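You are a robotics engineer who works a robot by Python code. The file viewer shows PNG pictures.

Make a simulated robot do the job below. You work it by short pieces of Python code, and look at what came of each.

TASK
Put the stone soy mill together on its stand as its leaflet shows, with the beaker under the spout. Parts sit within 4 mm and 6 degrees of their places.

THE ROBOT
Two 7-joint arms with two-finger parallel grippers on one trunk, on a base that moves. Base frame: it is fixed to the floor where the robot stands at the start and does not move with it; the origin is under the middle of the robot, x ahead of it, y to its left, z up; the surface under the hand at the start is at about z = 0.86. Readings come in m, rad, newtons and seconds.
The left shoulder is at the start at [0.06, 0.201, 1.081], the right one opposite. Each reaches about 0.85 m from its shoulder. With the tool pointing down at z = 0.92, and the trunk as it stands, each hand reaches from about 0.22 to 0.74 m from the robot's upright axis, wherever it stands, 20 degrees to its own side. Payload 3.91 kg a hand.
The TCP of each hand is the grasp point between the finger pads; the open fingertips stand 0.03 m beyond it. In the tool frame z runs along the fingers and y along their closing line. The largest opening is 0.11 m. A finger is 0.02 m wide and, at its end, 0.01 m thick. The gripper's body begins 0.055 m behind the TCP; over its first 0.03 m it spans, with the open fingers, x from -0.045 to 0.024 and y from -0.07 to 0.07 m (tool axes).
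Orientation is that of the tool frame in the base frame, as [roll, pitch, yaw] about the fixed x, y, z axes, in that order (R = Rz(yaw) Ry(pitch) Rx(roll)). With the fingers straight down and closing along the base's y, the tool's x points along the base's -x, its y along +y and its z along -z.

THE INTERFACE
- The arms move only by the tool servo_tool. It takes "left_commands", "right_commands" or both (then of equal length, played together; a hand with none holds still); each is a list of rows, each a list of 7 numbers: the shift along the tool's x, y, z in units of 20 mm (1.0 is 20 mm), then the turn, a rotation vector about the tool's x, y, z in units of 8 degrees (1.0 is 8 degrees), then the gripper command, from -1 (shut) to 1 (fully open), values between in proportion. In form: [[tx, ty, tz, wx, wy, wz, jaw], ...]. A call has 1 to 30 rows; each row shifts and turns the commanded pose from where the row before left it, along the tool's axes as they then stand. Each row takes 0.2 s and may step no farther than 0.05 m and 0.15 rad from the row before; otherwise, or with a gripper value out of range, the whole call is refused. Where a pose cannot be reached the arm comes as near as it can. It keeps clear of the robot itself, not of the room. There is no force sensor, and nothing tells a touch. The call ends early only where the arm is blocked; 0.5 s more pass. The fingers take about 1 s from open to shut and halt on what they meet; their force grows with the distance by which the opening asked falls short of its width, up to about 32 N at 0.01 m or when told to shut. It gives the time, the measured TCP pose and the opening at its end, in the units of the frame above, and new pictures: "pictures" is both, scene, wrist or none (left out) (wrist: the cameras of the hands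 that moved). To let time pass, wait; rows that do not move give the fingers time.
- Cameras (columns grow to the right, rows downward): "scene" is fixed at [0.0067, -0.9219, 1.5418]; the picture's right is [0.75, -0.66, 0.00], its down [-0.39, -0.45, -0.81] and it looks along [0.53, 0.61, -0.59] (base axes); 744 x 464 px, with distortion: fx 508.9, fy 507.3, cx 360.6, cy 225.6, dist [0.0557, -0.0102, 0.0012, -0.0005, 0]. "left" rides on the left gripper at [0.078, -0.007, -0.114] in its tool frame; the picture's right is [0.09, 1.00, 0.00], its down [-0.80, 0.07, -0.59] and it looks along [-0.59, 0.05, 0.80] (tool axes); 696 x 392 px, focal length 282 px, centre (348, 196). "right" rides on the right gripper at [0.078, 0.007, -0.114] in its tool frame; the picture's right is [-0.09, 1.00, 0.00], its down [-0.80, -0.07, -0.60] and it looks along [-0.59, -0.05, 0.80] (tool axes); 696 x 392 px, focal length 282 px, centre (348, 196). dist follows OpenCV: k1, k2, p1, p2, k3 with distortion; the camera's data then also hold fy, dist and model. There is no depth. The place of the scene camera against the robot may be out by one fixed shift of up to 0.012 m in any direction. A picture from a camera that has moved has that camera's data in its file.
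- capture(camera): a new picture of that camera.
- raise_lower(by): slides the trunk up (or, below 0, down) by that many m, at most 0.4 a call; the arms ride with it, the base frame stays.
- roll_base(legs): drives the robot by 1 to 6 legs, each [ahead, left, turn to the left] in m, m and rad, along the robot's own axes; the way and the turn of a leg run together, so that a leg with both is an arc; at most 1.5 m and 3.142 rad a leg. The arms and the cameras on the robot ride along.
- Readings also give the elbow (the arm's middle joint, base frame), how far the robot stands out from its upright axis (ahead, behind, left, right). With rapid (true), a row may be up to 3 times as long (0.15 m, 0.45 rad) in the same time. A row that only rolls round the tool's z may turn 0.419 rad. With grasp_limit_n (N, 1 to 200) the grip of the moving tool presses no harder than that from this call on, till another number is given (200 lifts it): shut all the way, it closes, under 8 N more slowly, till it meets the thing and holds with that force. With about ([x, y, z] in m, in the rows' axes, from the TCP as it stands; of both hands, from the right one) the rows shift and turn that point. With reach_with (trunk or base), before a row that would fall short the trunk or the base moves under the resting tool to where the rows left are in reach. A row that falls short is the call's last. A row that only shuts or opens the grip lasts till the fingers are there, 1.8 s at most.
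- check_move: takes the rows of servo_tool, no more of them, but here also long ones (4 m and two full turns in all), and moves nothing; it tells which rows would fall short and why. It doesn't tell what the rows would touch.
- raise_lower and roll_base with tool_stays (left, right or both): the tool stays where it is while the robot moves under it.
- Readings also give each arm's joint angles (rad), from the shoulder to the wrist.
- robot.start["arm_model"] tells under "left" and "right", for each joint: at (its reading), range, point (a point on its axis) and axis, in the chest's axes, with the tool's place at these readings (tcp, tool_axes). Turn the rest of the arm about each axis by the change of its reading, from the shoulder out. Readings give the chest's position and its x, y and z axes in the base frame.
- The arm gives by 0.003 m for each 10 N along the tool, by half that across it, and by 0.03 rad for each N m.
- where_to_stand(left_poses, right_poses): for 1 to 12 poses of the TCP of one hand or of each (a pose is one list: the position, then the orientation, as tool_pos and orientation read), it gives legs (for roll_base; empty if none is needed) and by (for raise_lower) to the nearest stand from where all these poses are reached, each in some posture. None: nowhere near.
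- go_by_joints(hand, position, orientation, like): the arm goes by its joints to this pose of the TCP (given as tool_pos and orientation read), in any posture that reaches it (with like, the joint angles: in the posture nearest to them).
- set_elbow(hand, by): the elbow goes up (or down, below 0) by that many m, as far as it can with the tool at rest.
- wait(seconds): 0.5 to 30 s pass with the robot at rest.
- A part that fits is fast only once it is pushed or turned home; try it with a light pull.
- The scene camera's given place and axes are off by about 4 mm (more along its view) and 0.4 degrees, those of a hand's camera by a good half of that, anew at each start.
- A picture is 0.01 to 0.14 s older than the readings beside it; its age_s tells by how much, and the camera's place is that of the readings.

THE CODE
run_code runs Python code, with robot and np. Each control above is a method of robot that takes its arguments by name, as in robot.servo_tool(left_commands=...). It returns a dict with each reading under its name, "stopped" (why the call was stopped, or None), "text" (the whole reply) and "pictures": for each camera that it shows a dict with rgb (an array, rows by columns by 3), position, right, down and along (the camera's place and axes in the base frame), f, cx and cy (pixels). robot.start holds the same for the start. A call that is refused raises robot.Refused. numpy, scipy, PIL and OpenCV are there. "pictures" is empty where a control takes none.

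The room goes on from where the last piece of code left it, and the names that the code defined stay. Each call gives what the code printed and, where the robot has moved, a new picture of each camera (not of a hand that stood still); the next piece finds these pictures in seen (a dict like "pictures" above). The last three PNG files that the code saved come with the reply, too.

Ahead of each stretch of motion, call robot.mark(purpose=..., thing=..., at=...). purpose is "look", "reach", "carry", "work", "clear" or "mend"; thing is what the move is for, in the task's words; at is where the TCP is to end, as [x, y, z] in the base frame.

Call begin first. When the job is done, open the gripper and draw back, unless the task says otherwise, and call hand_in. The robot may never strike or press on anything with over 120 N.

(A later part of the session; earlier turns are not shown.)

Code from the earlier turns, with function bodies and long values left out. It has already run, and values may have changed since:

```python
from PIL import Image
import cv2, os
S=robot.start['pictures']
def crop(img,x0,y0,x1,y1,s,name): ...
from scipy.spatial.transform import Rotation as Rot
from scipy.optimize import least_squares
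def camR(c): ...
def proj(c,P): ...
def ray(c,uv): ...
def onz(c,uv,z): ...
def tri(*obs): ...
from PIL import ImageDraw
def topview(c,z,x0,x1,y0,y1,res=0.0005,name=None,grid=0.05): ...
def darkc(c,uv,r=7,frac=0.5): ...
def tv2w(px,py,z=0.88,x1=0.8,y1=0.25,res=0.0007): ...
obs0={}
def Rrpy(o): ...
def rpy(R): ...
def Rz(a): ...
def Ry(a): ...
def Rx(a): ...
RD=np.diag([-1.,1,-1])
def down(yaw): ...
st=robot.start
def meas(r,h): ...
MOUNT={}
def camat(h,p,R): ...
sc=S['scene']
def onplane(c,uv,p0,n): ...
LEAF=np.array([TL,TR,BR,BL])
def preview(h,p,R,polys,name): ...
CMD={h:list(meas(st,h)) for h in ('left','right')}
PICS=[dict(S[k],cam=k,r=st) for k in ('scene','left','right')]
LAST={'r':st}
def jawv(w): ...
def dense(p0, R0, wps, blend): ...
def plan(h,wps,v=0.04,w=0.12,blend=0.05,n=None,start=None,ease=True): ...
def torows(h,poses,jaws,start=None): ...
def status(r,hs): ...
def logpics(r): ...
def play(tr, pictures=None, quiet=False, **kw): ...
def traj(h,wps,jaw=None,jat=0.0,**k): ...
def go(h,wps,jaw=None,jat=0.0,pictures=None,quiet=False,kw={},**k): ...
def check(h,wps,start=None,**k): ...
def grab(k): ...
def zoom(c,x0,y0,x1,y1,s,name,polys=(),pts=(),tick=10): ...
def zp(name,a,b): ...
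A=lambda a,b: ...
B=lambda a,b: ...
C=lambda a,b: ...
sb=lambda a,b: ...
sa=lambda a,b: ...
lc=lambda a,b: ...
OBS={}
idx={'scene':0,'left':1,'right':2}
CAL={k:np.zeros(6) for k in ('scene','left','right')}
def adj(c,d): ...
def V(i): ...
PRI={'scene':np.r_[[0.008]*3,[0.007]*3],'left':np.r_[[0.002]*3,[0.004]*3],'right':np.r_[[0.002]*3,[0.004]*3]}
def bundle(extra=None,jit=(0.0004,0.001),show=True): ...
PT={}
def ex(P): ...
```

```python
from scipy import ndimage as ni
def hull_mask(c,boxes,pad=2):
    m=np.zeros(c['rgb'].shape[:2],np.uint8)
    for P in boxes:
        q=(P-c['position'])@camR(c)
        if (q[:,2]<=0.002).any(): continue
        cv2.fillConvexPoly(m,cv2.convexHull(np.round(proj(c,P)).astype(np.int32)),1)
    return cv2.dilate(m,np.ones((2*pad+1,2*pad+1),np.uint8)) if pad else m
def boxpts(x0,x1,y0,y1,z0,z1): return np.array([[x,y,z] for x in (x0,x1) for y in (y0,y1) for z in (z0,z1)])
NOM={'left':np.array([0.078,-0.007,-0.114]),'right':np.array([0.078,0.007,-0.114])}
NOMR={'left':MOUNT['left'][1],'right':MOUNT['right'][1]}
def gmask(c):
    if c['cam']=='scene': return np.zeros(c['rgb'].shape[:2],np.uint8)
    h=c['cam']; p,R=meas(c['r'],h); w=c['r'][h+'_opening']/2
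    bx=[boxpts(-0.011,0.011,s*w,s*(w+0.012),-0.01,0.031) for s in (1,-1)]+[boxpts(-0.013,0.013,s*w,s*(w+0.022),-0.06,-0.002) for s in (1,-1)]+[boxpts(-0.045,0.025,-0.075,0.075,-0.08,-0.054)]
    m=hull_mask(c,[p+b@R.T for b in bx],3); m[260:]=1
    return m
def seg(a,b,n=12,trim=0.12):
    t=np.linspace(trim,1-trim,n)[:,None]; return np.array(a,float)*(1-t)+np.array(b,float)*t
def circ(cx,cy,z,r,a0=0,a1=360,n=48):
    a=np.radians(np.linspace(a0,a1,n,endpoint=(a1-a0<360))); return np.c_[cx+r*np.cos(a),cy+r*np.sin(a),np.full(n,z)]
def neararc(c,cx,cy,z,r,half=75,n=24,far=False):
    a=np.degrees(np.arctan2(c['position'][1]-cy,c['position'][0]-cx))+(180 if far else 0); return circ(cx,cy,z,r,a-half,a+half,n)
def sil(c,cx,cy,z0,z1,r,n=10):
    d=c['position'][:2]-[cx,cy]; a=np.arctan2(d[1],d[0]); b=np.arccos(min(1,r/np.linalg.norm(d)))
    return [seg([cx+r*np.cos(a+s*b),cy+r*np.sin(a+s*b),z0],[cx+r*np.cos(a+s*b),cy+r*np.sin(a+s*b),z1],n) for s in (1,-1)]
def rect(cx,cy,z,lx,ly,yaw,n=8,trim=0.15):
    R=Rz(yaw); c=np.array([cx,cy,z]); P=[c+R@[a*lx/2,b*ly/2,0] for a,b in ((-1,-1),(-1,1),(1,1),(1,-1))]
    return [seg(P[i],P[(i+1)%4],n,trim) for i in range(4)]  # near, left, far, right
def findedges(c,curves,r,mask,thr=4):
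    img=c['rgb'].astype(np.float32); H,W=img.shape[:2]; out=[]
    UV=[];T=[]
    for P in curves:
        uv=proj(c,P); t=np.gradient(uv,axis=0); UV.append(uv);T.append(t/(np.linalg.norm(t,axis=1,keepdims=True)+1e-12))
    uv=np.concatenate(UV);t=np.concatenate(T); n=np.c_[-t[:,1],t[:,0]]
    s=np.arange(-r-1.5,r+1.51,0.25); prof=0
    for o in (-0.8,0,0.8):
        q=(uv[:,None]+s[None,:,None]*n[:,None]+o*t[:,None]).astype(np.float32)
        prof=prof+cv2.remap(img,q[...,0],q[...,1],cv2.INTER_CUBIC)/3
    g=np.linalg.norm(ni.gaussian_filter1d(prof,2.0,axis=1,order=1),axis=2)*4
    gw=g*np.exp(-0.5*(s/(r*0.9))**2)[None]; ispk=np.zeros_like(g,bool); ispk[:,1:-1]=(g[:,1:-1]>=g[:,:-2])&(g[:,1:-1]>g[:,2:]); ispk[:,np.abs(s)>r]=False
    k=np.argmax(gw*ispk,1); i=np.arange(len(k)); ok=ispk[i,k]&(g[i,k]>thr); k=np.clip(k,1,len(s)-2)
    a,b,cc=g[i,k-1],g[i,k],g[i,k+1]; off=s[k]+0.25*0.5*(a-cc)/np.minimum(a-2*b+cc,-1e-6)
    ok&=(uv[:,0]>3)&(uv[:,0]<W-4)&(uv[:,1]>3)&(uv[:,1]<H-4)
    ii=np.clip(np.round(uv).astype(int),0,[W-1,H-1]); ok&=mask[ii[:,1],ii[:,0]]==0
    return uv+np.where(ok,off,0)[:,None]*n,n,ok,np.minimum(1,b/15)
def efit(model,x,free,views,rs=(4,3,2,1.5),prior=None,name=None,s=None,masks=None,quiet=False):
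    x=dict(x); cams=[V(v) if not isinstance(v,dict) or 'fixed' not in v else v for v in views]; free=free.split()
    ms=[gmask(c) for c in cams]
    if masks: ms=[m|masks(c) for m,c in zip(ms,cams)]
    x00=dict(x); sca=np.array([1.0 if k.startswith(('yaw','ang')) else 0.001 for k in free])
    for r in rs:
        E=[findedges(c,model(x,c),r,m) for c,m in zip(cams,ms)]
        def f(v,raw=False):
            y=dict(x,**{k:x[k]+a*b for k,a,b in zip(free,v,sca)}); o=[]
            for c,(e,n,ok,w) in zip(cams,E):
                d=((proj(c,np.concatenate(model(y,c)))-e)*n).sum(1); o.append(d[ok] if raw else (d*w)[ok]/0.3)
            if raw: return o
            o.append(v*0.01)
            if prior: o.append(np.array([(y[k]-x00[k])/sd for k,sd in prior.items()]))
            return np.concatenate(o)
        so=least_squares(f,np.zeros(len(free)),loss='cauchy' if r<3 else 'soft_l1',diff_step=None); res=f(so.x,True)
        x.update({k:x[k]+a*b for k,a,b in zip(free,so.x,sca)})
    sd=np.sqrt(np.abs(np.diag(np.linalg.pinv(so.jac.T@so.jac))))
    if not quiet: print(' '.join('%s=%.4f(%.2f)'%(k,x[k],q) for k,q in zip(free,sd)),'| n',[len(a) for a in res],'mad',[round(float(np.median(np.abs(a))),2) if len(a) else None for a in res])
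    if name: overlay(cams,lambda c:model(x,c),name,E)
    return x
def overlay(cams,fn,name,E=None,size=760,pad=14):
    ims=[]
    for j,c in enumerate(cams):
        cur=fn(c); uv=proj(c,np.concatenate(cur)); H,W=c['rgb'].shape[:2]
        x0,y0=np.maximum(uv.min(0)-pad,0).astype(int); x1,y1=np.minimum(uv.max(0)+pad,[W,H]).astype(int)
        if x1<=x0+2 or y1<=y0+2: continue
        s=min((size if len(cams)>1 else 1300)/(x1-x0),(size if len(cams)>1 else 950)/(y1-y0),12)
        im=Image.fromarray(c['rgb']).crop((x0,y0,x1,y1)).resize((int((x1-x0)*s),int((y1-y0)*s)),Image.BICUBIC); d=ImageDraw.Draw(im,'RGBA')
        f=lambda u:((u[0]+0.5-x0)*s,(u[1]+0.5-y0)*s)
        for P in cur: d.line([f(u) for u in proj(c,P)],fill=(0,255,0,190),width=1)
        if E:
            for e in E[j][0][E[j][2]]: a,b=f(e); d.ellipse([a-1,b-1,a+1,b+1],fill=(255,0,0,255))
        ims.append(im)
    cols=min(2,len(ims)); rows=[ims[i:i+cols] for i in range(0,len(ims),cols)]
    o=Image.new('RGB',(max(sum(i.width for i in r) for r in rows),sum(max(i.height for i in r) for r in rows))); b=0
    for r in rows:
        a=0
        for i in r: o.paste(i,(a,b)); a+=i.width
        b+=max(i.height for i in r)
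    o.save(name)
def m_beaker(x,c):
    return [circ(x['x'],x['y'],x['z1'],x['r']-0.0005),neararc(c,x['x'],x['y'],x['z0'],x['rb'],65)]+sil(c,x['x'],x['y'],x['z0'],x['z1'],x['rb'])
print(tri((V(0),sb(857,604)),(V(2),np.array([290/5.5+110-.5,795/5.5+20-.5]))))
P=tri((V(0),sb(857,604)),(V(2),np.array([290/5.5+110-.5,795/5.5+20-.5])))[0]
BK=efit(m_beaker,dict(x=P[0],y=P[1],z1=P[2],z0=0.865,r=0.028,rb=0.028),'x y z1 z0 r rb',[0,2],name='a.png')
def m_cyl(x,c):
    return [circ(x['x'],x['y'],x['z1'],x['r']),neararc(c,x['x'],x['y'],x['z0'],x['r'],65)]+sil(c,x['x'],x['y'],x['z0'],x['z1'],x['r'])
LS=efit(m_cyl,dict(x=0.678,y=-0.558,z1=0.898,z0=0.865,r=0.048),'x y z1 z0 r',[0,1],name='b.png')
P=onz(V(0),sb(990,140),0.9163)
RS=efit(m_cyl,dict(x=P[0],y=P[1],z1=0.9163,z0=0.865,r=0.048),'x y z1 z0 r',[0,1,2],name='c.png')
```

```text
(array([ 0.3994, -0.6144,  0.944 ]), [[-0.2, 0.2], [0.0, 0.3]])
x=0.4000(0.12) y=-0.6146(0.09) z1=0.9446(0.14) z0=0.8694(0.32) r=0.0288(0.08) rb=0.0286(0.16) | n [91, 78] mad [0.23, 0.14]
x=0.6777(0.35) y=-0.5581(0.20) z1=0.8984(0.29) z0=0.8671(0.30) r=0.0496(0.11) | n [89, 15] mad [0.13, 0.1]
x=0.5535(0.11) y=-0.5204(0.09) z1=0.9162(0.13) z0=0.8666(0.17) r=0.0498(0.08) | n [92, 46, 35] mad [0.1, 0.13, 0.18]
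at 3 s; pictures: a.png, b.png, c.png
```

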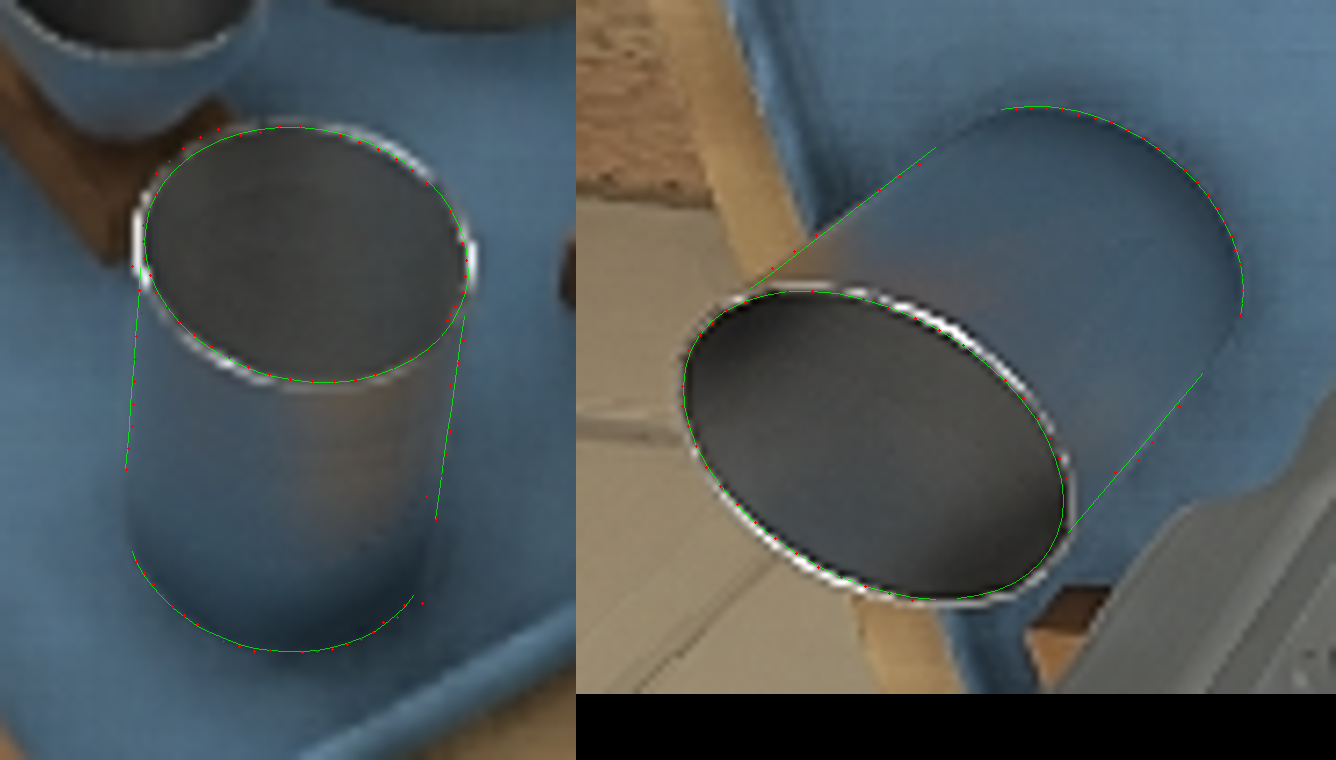

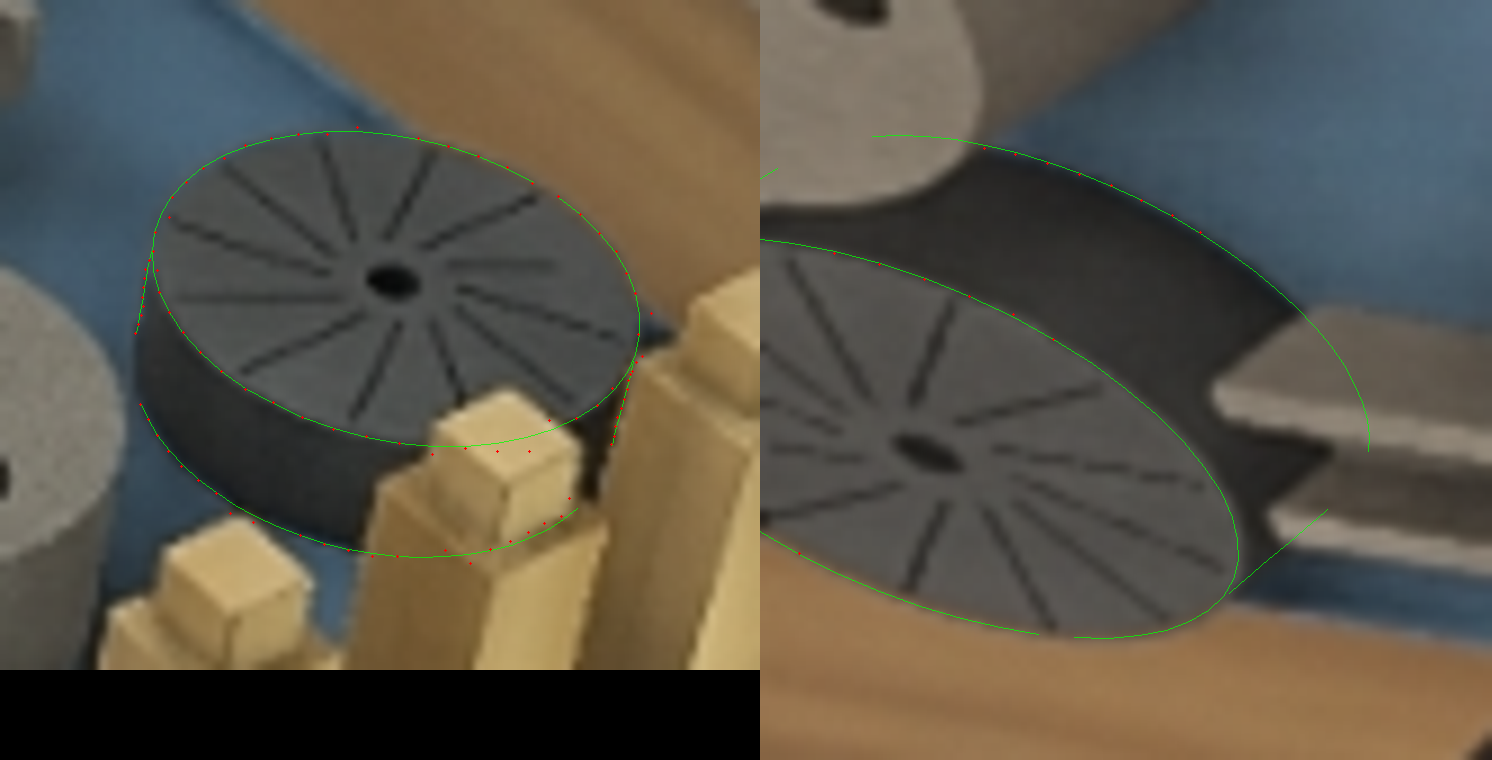

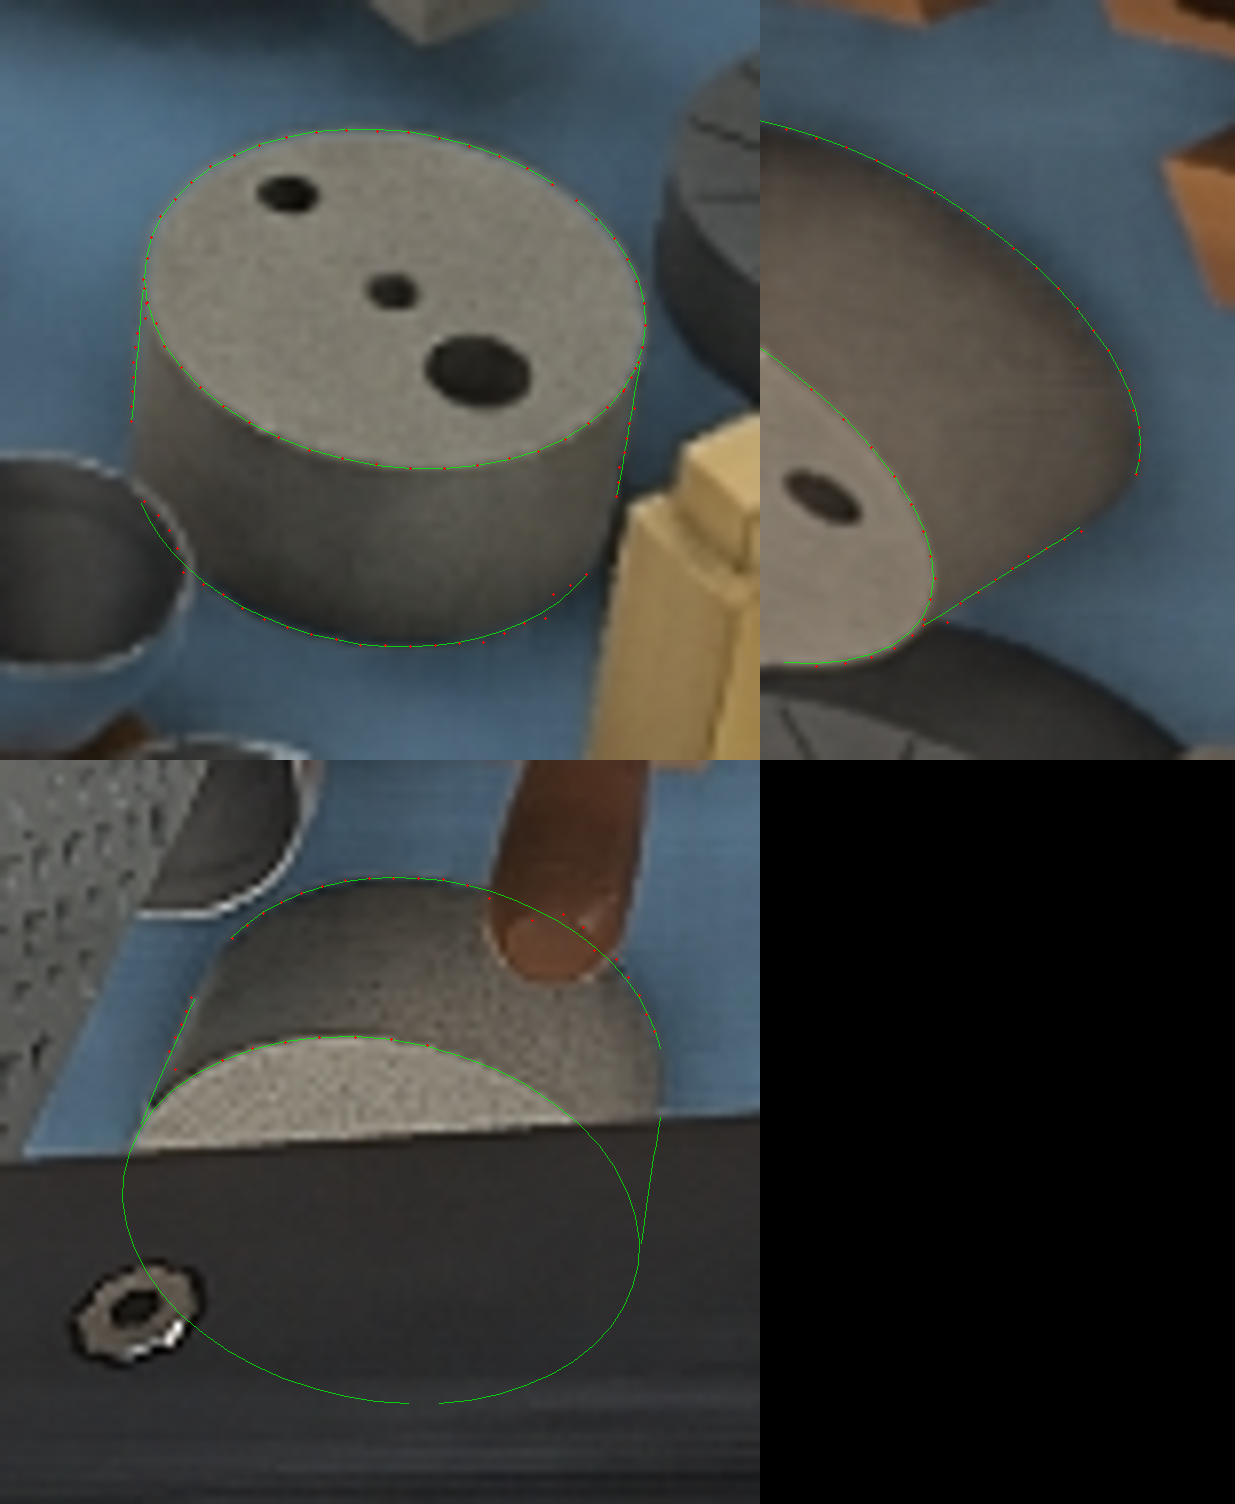

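```python
ZT=0.8665
def loc(x,p,yaw='yaw'):
    return np.array([x['x'],x['y'],0])+np.asarray(p,float)@Rz(x[yaw]).T
def m_board(x,c):
    o=[]
    for a in (-1,1):
        for b in (-1,1): o+=rect(a*x['s']/2,b*x['s']/2,x['z'],x['h'],x['h'],0,5,0.22)
    o.append(circ(0,x['by'],x['z'],x['br']))
    o+=rect(0,(x['y0']+x['y1'])/2,x['z'],x['w'],x['y1']-x['y0'],0,20,0.05)
    return [loc(x,p) for p in o]
cc=(PT['hNL']+PT['hFR'])/2
BD=efit(m_board,dict(x=cc[0],y=cc[1],z=0.888,yaw=-4.8,s=0.15,h=0.02,by=-0.145,br=0.031,w=0.21,y0=-0.205,y1=0.105),'x y z yaw s h by br w y0 y1',[1,2],name='a.png')
s0=V(0)
b0=onz(s0,sa(272,1063),ZT); print('holder corner',b0)
def onvert(c,uv,p):
    d=ray(c,uv); t=((p[:2]-c['position'][:2])@d[:2])/(d[:2]@d[:2]); return c['position']+t*d
t0=onvert(s0,sa(282,1010),b0); print(t0)
for bb,ss in [((305,960),(368,645)),((538,836),(615,517)),((756,718),(846,405)),((965,607),(1058,295))]:
    b=onz(s0,sa(*bb),t0[2]); print(b,onvert(s0,sa(*ss),b))
def boxvis(c,cx,cy,z0,z1,lx,ly,yaw,n=8,top=True,bottom=True):
    R=Rz(yaw); q=R.T@(c['position']-[cx,cy,0]); cs=((-1,-1),(-1,1),(1,1),(1,-1))
    vis=[q[0]<-lx/2,q[1]>ly/2,q[0]>lx/2,q[1]<-ly/2]
    P=[np.array([cx,cy,0])+R@[a*lx/2,b*ly/2,0] for a,b in cs]; Z=lambda p,z:np.array([p[0],p[1],z]); o=[]
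    for i in range(4):
        j=(i+1)%4
        if top==True or (top=='vis' and vis[i]): o.append(seg(Z(P[i],z1),Z(P[j],z1),n,0.15))
        if bottom and vis[i]: o.append(seg(Z(P[i],z0),Z(P[j],z0),n,0.15))
        if vis[i] or vis[i-1]: o.append(seg(Z(P[i],z0),Z(P[i],z1),n,0.15))
    return o
def m_legs(x,c):
    o=[]
    for i in x['ids']:
        p=loc(x,[i*x['d'],0,0])
        o+=boxvis(c,p[0],p[1],x['z0'],x['z1'],x['w'],x['w'],x['yaw'],top='vis')+boxvis(c,p[0],p[1],x['z1'],x['z2'],x['t'],x['t'],x['yaw'],n=5,bottom=False)
    return o
b=onz(s0,sa(305,960),t0[2]); p=b+Rz(-10.1)@[0.014,0.014,0]
LG=efit(m_legs,dict(ids=[0,1,2,3],x=p[0],y=p[1],yaw=-10.1,d=0.06,w=0.028,t=0.018,z0=t0[2],z1=t0[2]+0.09,z2=t0[2]+0.106),'x y yaw d w t z1 z2',[0],name='b.png')
def m_basin(x,c):
    o=[circ(0,0,x['z1'],x['r'],-70,250,60),circ(0,0,x['z1'],x['ri'],-70,250,60)]
    for s in (1,-1):
        for w in (x['sw'],x['swi']): o.append(seg([s*w/2,-x['r']-0.003,x['z1']],[s*w/2,-x['L'],x['z1']]))
    o+=[seg([-x['sw']/2,-x['L'],x['z0']],[x['sw']/2,-x['L'],x['z0']]),seg([-x['sw']/2,-x['r'],x['z0']],[-x['sw']/2,-x['L'],x['z0']]),seg([-x['sw']/2,-x['L'],x['z1']],[-x['sw']/2,-x['L'],x['z0']],6)]
    o=[loc(x,p) for p in o]
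    if c['cam']=='scene': o.append(circ(x['x'],x['y'],x['z0'],x['r'],165,240,24))
    return o
sc3=lambda a,b:np.array([a/10+365-.5,b/10+175-.5])
print(tri((V(0),sc3(858,728)),(V(1),lc(132,586))))
```

```text
x=0.5355(0.12) y=0.1009(0.11) z=0.8880(0.12) yaw=-4.4154(0.04) s=0.1500(0.15) h=0.0185(0.14) by=-0.1502(0.14) br=0.0294(0.07) w=0.2100(0.25) y0=-0.2050(0.16) y1=0.1048(0.30) | n [157, 69] mad [0.09, 0.13]
holder corner [ 0.4756 -0.6519  0.8665]
[ 0.4756 -0.6518  0.8828]
[ 0.4887 -0.6471  0.8828] [ 0.4888 -0.6472  0.9731]
[ 0.5499 -0.6583  0.8828] [ 0.5499 -0.6582  0.9746]
[ 0.6112 -0.669   0.8828] [ 0.6112 -0.6691  0.9737]
[ 0.6728 -0.68    0.8828] [ 0.6723 -0.6787  0.9734]
x=0.5045(0.15) y=-0.6357(0.11) yaw=-10.1005(0.05) d=0.0619(0.07) w=0.0277(0.12) t=0.0176(0.11) z1=0.9713(0.21) z2=0.9880(0.18) | n [360] mad [0.15]
(array([ 0.6314, -0.4621,  0.9248]), [[0.1, -0.1], [0.0, -0.1]])
at 3 s; pictures: a.png, b.png
```

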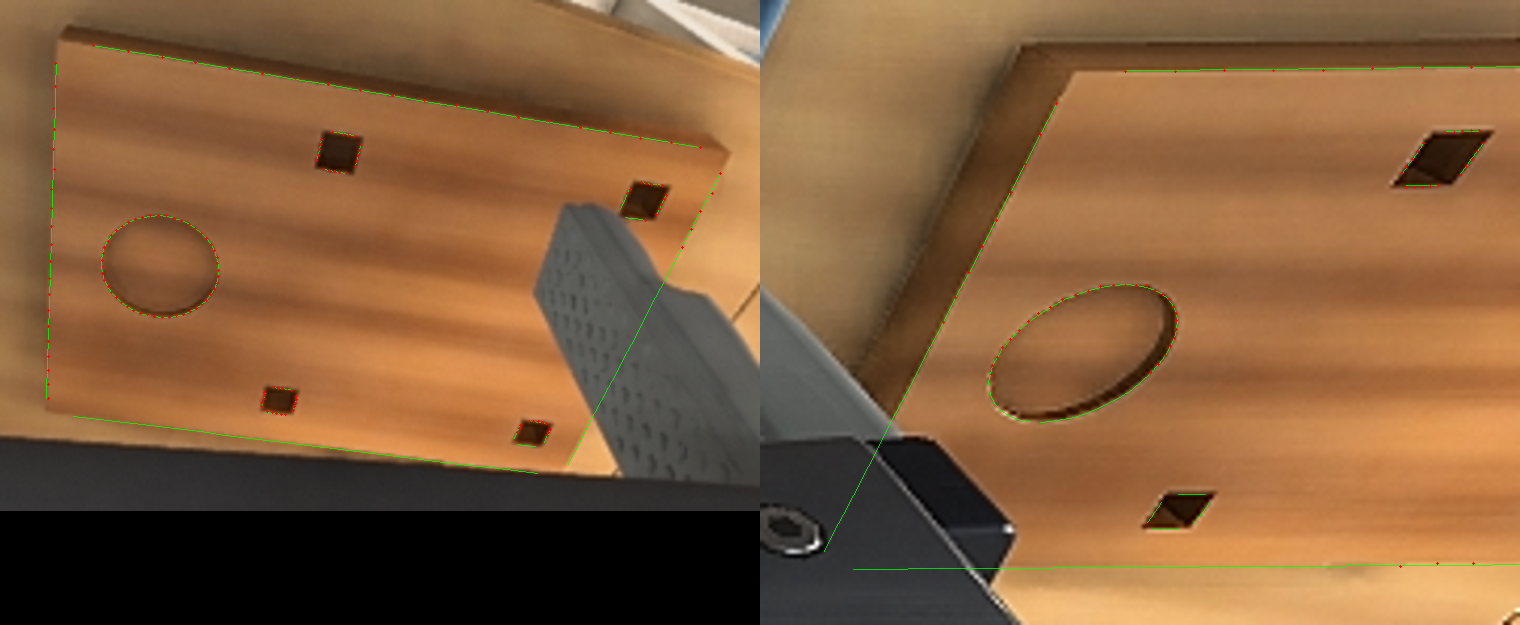

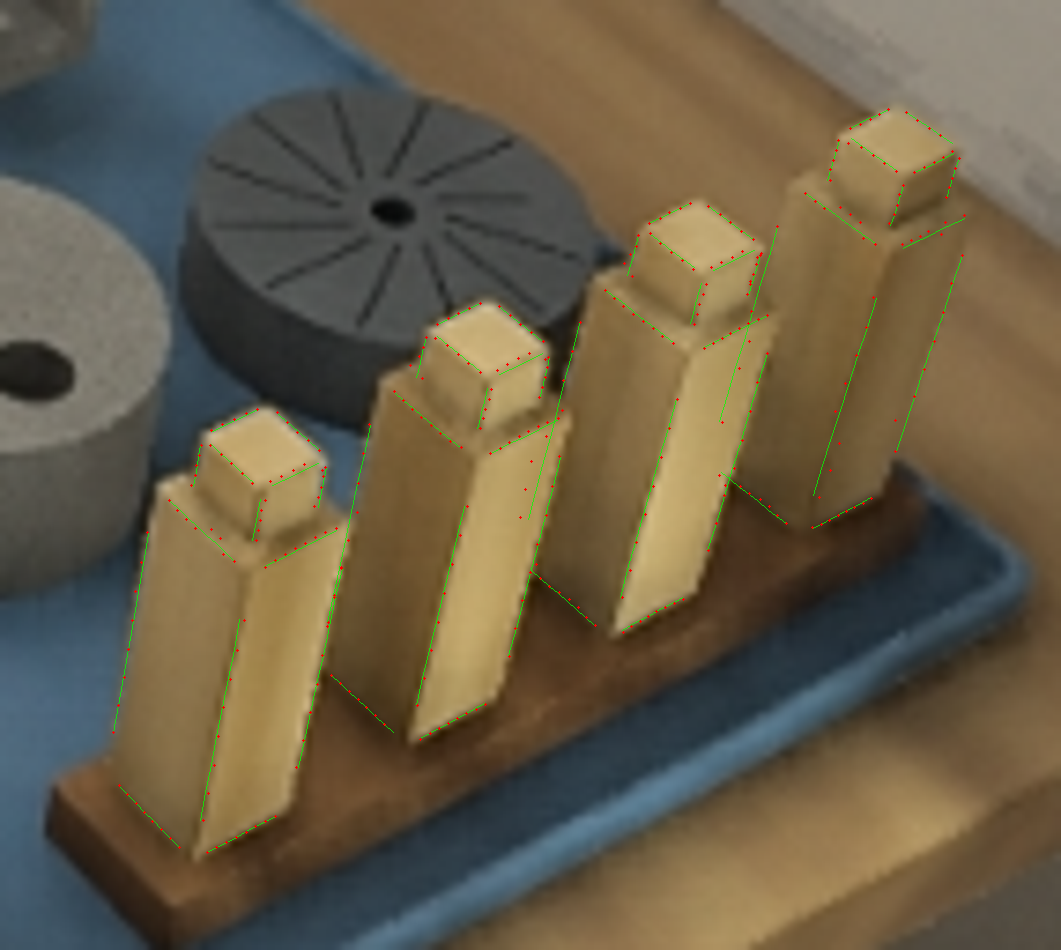

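```python
P=onz(s0,sc3(524,380),0.9248); print(P)
BS=efit(m_basin,dict(x=P[0],y=P[1],yaw=-10.1,z1=0.9248,z0=0.897,r=0.086,ri=0.079,sw=0.04,swi=0.028,L=0.14),'x y yaw z1 z0 r ri sw swi L',[0,1],rs=(3,2,1.5,1),name='a.png')
print('foot corner',onz(s0,sc3(355,708),ZT),Rz(10.1)@(onz(s0,sc3(355,708),ZT)-[BS['x'],BS['y'],0]))
def m_ring(x,c): return [circ(x['x'],x['y'],x['z'],x['r'])]
HP=efit(m_ring,dict(x=0.444,y=-0.53,z=0.925,r=0.027),'x y z r',[0,2],rs=(7,5,3,2),name='b.png')
print('handle top',tri((s0,sb(548,62)),(V(2),np.array([1045/5.5+110-.5,998/5.5+20-.5]))))
print('handle base',tri((s0,sb(541,295)),(V(2),np.array([1081/5.5+110-.5,812/5.5+20-.5]))))
AM=st['arm_model']
def fk(h,q,full=False):
    m=AM[h]; R=np.eye(3); t=np.zeros(3); pts=[];ax=[]
    for i in range(7):
        p=R@np.array(m['point'][i])+t; a=R@np.array(m['axis'][i]); a/=np.linalg.norm(a); pts.append(p);ax.append(a)
        Ri=Rot.from_rotvec(a*(q[i]-m['at'][i])).as_matrix(); R=Ri@R; t=Ri@(t-p)+p
    o=(R@np.array(m['tcp'])+t,R@np.array(m['tool_axes']).T)
    return o+(pts,ax) if full else o
def ik(h,p,R,q0,chest=(0,0,1.08),hd=0):
    p=Rz(-hd)@(np.array(p)-chest); R=Rz(-hd)@R; rg=np.array(AM[h]['range']); q0=np.clip(q0,rg[:,0]+1e-3,rg[:,1]-1e-3)
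    def f(q):
        a,b=fk(h,q); return np.r_[(a-p)*1000,Rot.from_matrix(b@R.T).as_rotvec()*300,(q-q0)*0.5]
    s=least_squares(f,q0,bounds=(rg[:,0],rg[:,1])); return s.x,np.linalg.norm(s.fun[:6])
print(fk('left',LAST['r']['left_joint angles'])[0]+LAST['r']['chest position'],LAST['r']['left_tool_pos'])
```

```text
[ 0.6677 -0.3386  0.9248]
x=0.6728(52.56) y=-0.3334(46.40) yaw=-10.7545(0.12) z1=0.9208(48.53) z0=0.8995(50.21) r=0.0853(6.68) ri=0.0857(6.71) sw=0.0310(2.46) swi=0.0304(2.41) L=0.1335(10.46) | n [221, 0] mad [0.17, None]
foot corner [ 0.616  -0.3439  0.8665] [-0.0541 -0.0203  0.8665]
x=0.4403(0.18) y=-0.5323(0.14) z=0.9263(0.22) r=0.0260(0.10) | n [48, 15] mad [0.09, 0.06]
handle top (array([ 0.4534, -0.4611,  0.9614]), [[-0.1, 0.2], [0.0, 0.3]])
handle base (array([ 0.4523, -0.4624,  0.8838]), [[-0.0, 0.0], [-0.0, 0.1]])
[0.6818 0.0018 1.0778] [0.6832, 0.001, 1.0765]
at 3 s; pictures: a.png, b.png
```

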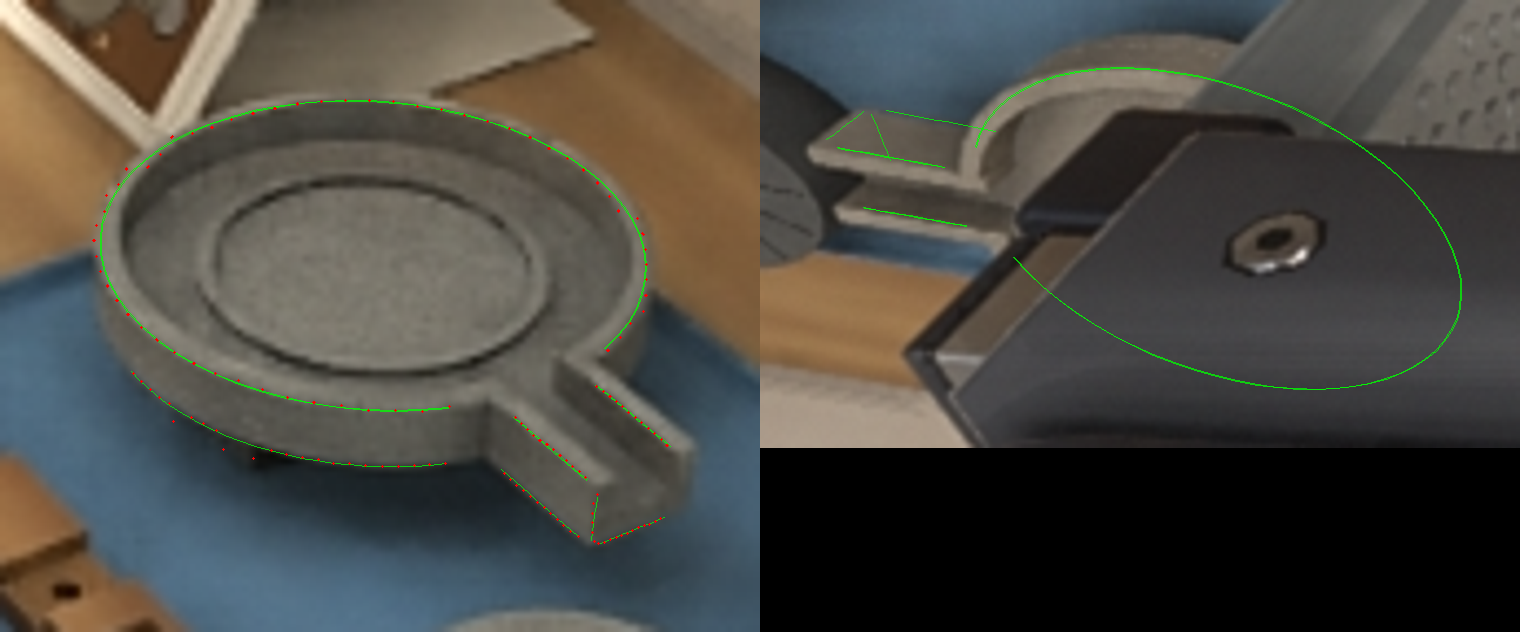

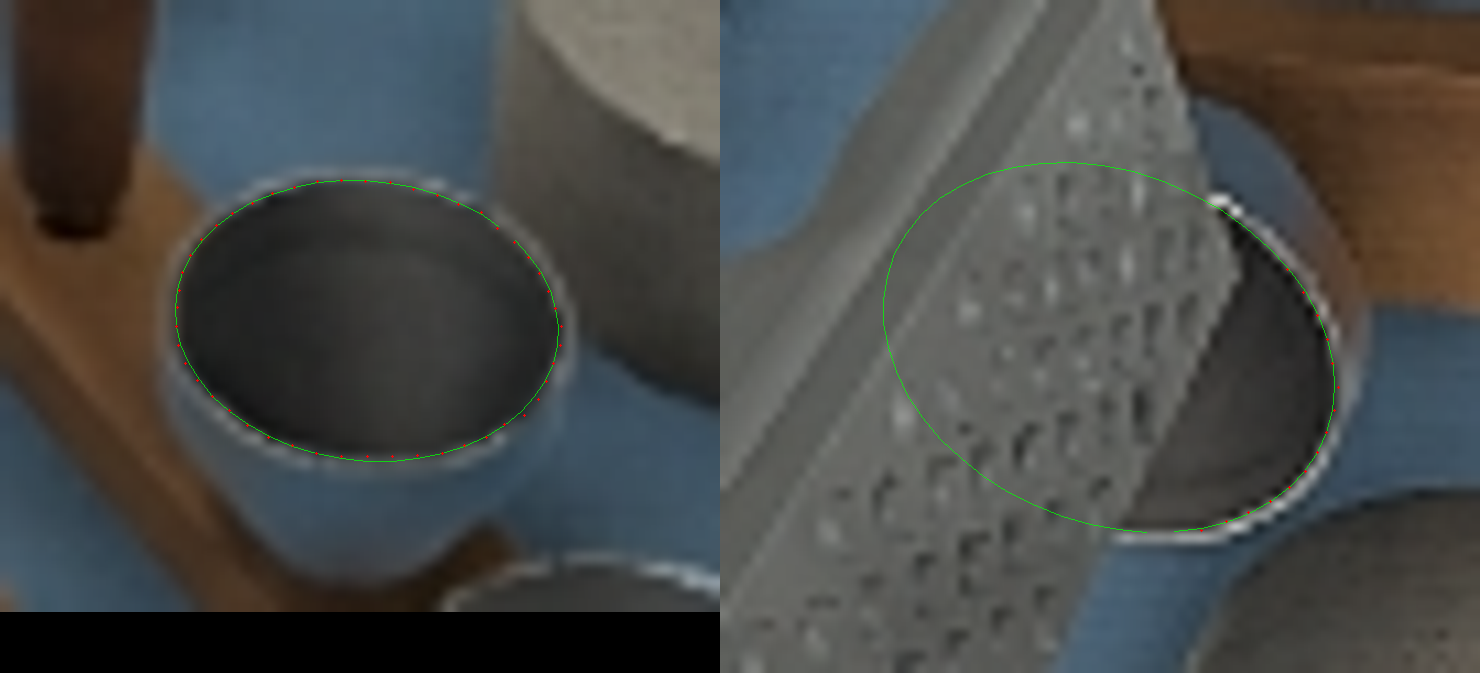

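```python
def Rt(yaw,tilt): return Rz(yaw)@Ry(-tilt)@RD
def m_line(x,c): return [loc(x,seg([0,-0.55,x['z']],[0,0.3,x['z']],80,0))]
TE=efit(m_line,dict(x=0.36,y=0,yaw=-12.1,z=0.863),'x yaw',[1,2],name='b.png')
print('leg foot',onz(s0,(233,359),0.0), 'shelf edge',[onz(s0,(260,400),z) for z in (0.5,0.55,0.6)])
def bd(p): return loc(BD,p)
HOLE={k:bd([a*0.075,b*0.075,BD['z']]) for k,(a,b) in dict(FL=(1,1),FR=(1,-1),NL=(-1,1),NR=(-1,-1)).items()}
LEGP=[loc(LG,[i*LG['d'],0,0]) for i in range(4)]
print(HOLE,LEGP)
qr=np.array(LAST['r']['right_joint angles'])
def reach(h,p,R,chest,hd=0,q0=None):
    q,e=ik(h,p,R,qr if q0 is None else q0,chest,hd); pts=fk(h,q,True)[2]
    return q.round(2),round(e,1),round(np.linalg.norm(pts[5]-pts[1]),3)
for ch in ([0.03,-0.05,1.08],):
  for tilt in (35,40):
    print(ch,tilt)
    for i in range(4): print(' leg',i,reach('right',LEGP[i]+[0,0,0.955],Rt(-10.1,tilt),ch),reach('right',LEGP[i]+[0,0,1.02],Rt(-10.1,tilt),ch)[1:])
    for k,p in HOLE.items(): print(' ',k,reach('right',p+[0,0,0.09],Rt(-4.4,tilt),ch))
ppark=np.array([0.555,0.36,1.02]);Rpark=Rt(-94.4,52)
polys=[np.concatenate([s for s in rect(*HOLE[k][:2],z,0.028,0.028,-4.4,2,0)]) for k in HOLE for z in (0.888,0.978)]+[circ(*bd([0,-0.15,0])[:2],z,0.03) for z in (0.888,0.962)]+[circ(*bd([0,0,0])[:2],1.03,0.085)]
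preview('left',ppark,Rpark,polys,'a.png')
check('left',[(ppark-[0.03,-0.05,0],Rpark)])
print(reach('left',ppark,Rpark,[0.03,-0.05,1.08],q0=np.array(LAST['r']['left_joint angles'])))
```

```text
x=0.3582(0.07) yaw=-12.1279(0.02) | n [42, 44] mad [0.17, 0.25]
leg foot [0.4566 0.3314 0.    ] shelf edge [array([ 0.2967, -0.224 ,  0.5   ]), array([ 0.2825, -0.2577,  0.55  ]), array([ 0.2683, -0.2914,  0.6   ])]
{'FL': array([0.616 , 0.1699, 0.888 ]), 'FR': array([0.6045, 0.0204, 0.888 ]), 'NL': array([0.4665, 0.1815, 0.888 ]), 'NR': array([0.4549, 0.0319, 0.888 ])} [array([ 0.5045, -0.6357,  0.    ]), array([ 0.5655, -0.6465,  0.    ]), array([ 0.6264, -0.6574,  0.    ]), array([ 0.6873, -0.6683,  0.    ])]
[0.03, -0.05, 1.08] 35
 leg 0 (array([ 1.06,  0.52,  0.34,  1.51, -0.  ,  0.41, -0.76]), np.float64(0.0), np.float64(0.474)) (np.float64(0.0), np.float64(0.484))
 leg 1 (array([ 0.9 ,  0.65,  0.25,  1.27, -0.07,  0.5 , -0.64]), np.float64(0.0), np.float64(0.523)) (np.float64(0.0), np.float64(0.532))
 leg 2 (array([ 0.79,  0.81,  0.2 ,  0.98, -0.11,  0.63, -0.57]), np.float64(0.0), np.float64(0.574)) (np.float64(0.0), np.float64(0.582))
 leg 3 (array([ 0.69,  1.03,  0.17,  0.54, -0.14,  0.83, -0.53]), np.float64(0.0), np.float64(0.627)) (np.float64(0.0), np.float64(0.634))
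  FL (array([-0.89,  1.34, -0.24,  0.81, -0.6 ,  0.93,  1.17]), np.float64(0.0), np.float64(0.597))
  FR (array([-0.91,  1.02, -0.47,  1.43, -0.54,  0.54,  1.11]), np.float64(0.0), np.float64(0.491))
  NL (array([-1.19,  1.14, -0.27,  1.31, -0.65,  0.84,  1.52]), np.float64(0.0), np.float64(0.516))
  NR (array([-0.84,  0.79,  0.04,  1.86, -1.23,  0.78,  1.87]), np.float64(0.0), np.float64(0.389))
[0.03, -0.05, 1.08] 40
 leg 0 (array([ 1.22,  0.54,  0.53,  1.56, -0.05,  0.31, -0.78]), np.float64(0.0), np.float64(0.463)) (np.float64(0.0), np.float64(0.471))
 leg 1 (array([ 1.01,  0.65,  0.38,  1.34, -0.08,  0.39, -0.69]), np.float64(0.0), np.float64(0.51)) (np.float64(0.0), np.float64(0.519))
 leg 2 (array([ 0.85,  0.79,  0.28,  1.06, -0.1 ,  0.5 , -0.62]), np.float64(0.0), np.float64(0.561)) (np.float64(0.0), np.float64(0.568))
 leg 3 (array([ 0.73,  0.99,  0.23,  0.67, -0.12,  0.68, -0.58]), np.float64(0.0), np.float64(0.614)) (np.float64(0.0), np.float64(0.62))
  FL (array([-0.94,  1.33, -0.3 ,  0.89, -0.65,  0.85,  1.26]), np.float64(0.0), np.float64(0.587))
  FR (array([-1.07,  1.1 , -0.71,  1.49, -0.31,  0.4 ,  1.02]), np.float64(0.0), np.float64(0.479))
  NL (array([-1.25,  1.16, -0.32,  1.34, -0.73,  0.8 ,  1.62]), np.float64(0.0), np.float64(0.509))
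  NR (array([-0.72,  0.82,  0.23,  1.9 , -1.46,  0.93,  2.05]), np.float64(0.0), np.float64(0.379))
15 every row is in reach
(array([ 0.81,  0.97,  0.65,  0.73, -0.03,  1.83, -1.97]), np.float64(0.0), np.float64(0.608))
at 3 s; pictures: scene, b.png, a.png
```

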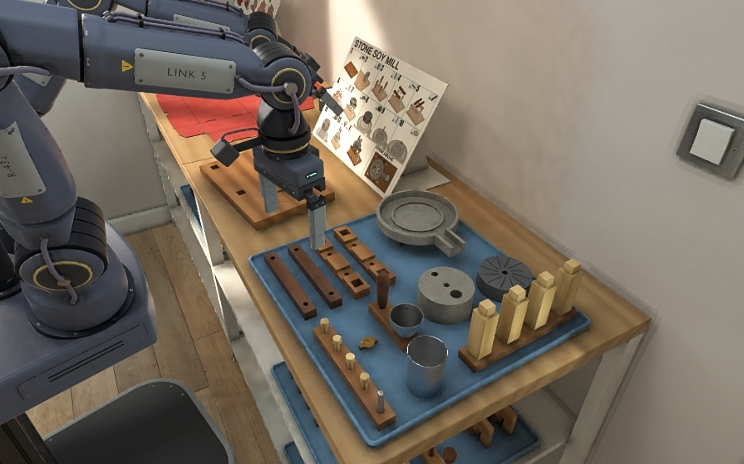

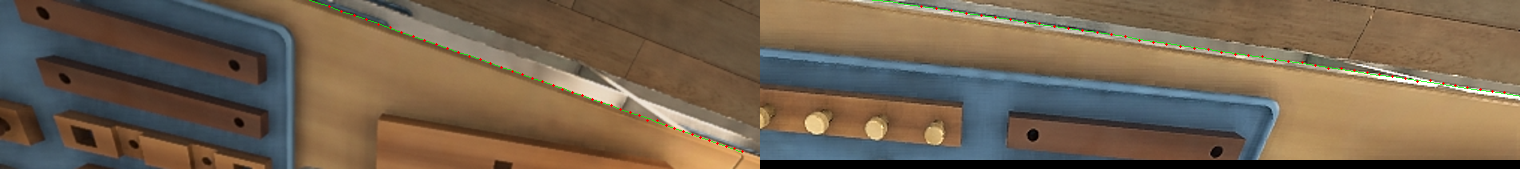

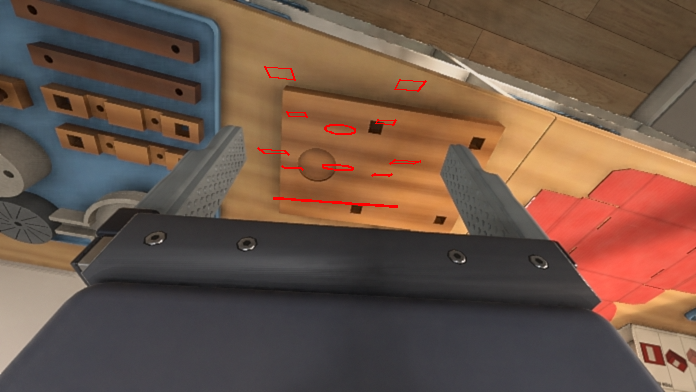

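```python
def camtcp(c):
    h=c['cam']; R=camR(c)@NOMR[h].T; return c['position']-R@NOM[h],R
def rollbase(legs,**k):
    b0=np.array(LAST['r']['robot x, y, heading'])
    r=robot.roll_base(legs=legs,**k); LAST['r']=r; logpics(r); b1=np.array(r['robot x, y, heading'])
    Rd=Rz(np.degrees(b1[2]-b0[2]))
    for h in CMD:
        if k.get('tool_stays') in (h,'both'): CMD[h]=list(meas(r,h)); continue
        CMD[h]=[Rd@(CMD[h][0]-[b0[0],b0[1],0])+[b1[0],b1[1],0],Rd@CMD[h][1]]
    print('base',b1,r['stopped']); status(r,CMD); return r
ph=np.array([BK['x'],BK['y'],1.015])
robot.mark(purpose='reach',thing='beaker',at=ph.tolist())
r=rollbase([[0.03,-0.05,0.0]])
for h in CMD: CMD[h]=list(meas(r,h))
ppark=np.array([0.54,0.355,1.015]);Rpark=Rt(-88,54)
check('left',[([0.62,0.2,1.09],Rt(-45,45)),(ppark,Rpark)],blend=0.12)
check('right',[(ph+[0,0,0.06],down(0)),(ph,down(0))])
```

```text
base [ 0.0287 -0.0462 -0.001 ] None
left t=4.7 pos [ 0.7123 -0.0481  1.0767] err mm [ 1.  -0.6  1.7] rot err deg [-0.06 -0.18 -0.02] open 0.1102 stop None
right t=4.7 pos [ 0.36   -0.4421  1.1113] err mm [ 3.1 -1.8 -0.5] rot err deg [ 0.   -0.   -0.01] open 0.11 stop None
15 every row is in reach
8 every row is in reach
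at 5 s; pictures: scene, right, left
```

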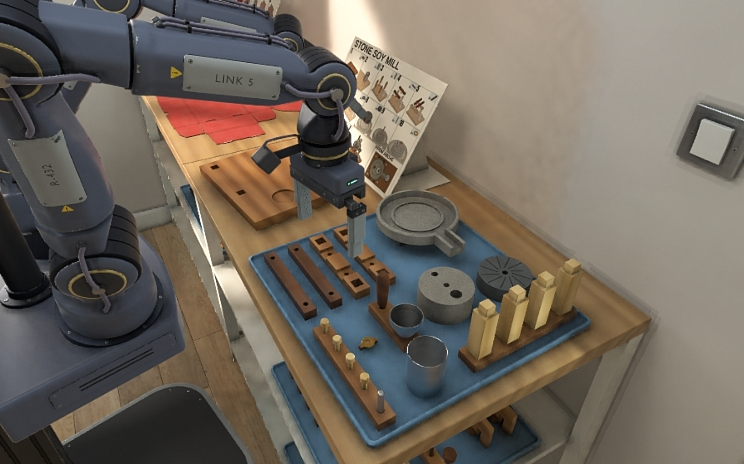

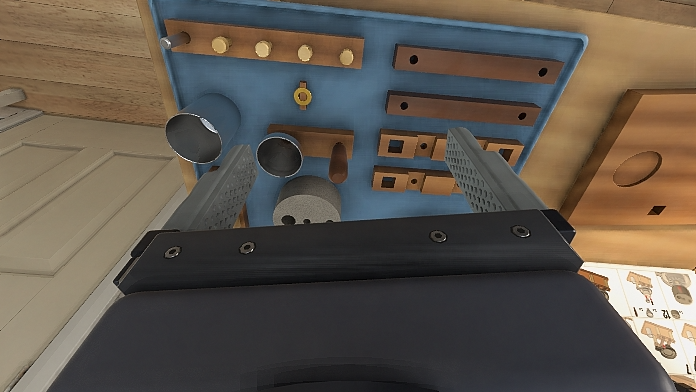

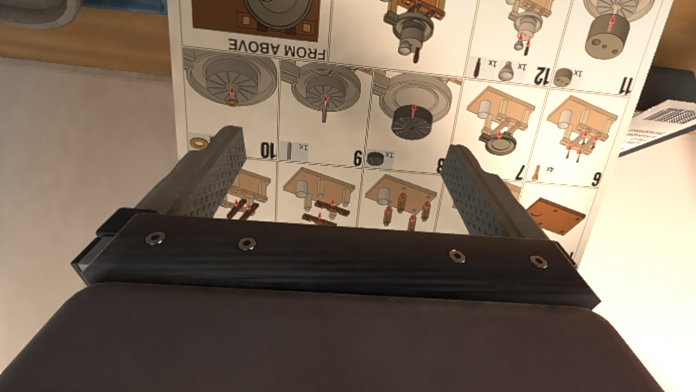

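```python
cl=dict(seen['left'],cam='left',r=LAST['r']); PICS.append(cl); cr=dict(seen['right'],cam='right',r=LAST['r']); PICS.append(cr); print(len(PICS)-1)
uv=proj(cl,LEAF).astype(np.float32)
H=cv2.getPerspectiveTransform(uv,np.float32([[40,-150],[1440,-150],[1440,880],[40,880]]))
Image.fromarray(cv2.warpPerspective(cl['rgb'],H,(1540,850),flags=cv2.INTER_LANCZOS4)).save('a.png')
r=play({'left':traj('left',[([0.62,0.2,1.09],Rt(-45,45)),(ppark,Rpark)],blend=0.12),
        'right':traj('right',[(ph+[0,0,0.05],down(0)),(ph,down(0))],jaw=jawv(0.082))},pictures='both')
for i,c in enumerate(PICS):
    if c['cam']!='scene':
        p,R=meas(c['r'],c['cam']); print(i,c['cam'],R.T@(c['position']-p),rpy(R.T@camR(c)),camtcp(c)[0])
```

```text
6
left t=8.8 pos [0.5395 0.3553 1.0154] err mm [-0.5  0.3  0.4] rot err deg [-0.2   0.05  0.06] open 0.1102 stop None
right t=8.8 pos [ 0.3987 -0.6156  1.0184] err mm [-1.3 -1.   3.4] rot err deg [0.03 0.   0.03] open 0.0821 stop None
1 left [ 0.0763 -0.0051 -0.1146] [-0.6384  0.0004  1.481 ] [ 0.379  -0.0147  1.151 ]
2 right [ 0.0773  0.0076 -0.1145] [-0.6369 -0.0023  1.6589] [ 0.3321 -0.3929  1.1123]
3 left [ 0.0763 -0.005  -0.1135] [-0.6363  0.0005  1.4829] [0.6851 0.0025 1.077 ]
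5 left [ 0.0758 -0.0076 -0.1137] [-0.6357 -0.0012  1.4815] [ 0.7139 -0.0493  1.0775]
6 right [ 0.0763  0.0057 -0.1164] [-0.6374 -0.0014  1.6598] [ 0.3617 -0.4434  1.1138]
8 right [ 0.0766  0.0071 -0.1155] [-0.6363 -0.0006  1.6614] [ 0.4    -0.6155  1.0199]
9 left [ 0.0775 -0.0063 -0.1149] [-0.6346 -0.0014  1.4821] [0.5398 0.3557 1.0159]
at 9 s; pictures: scene, right, left, a.png
```

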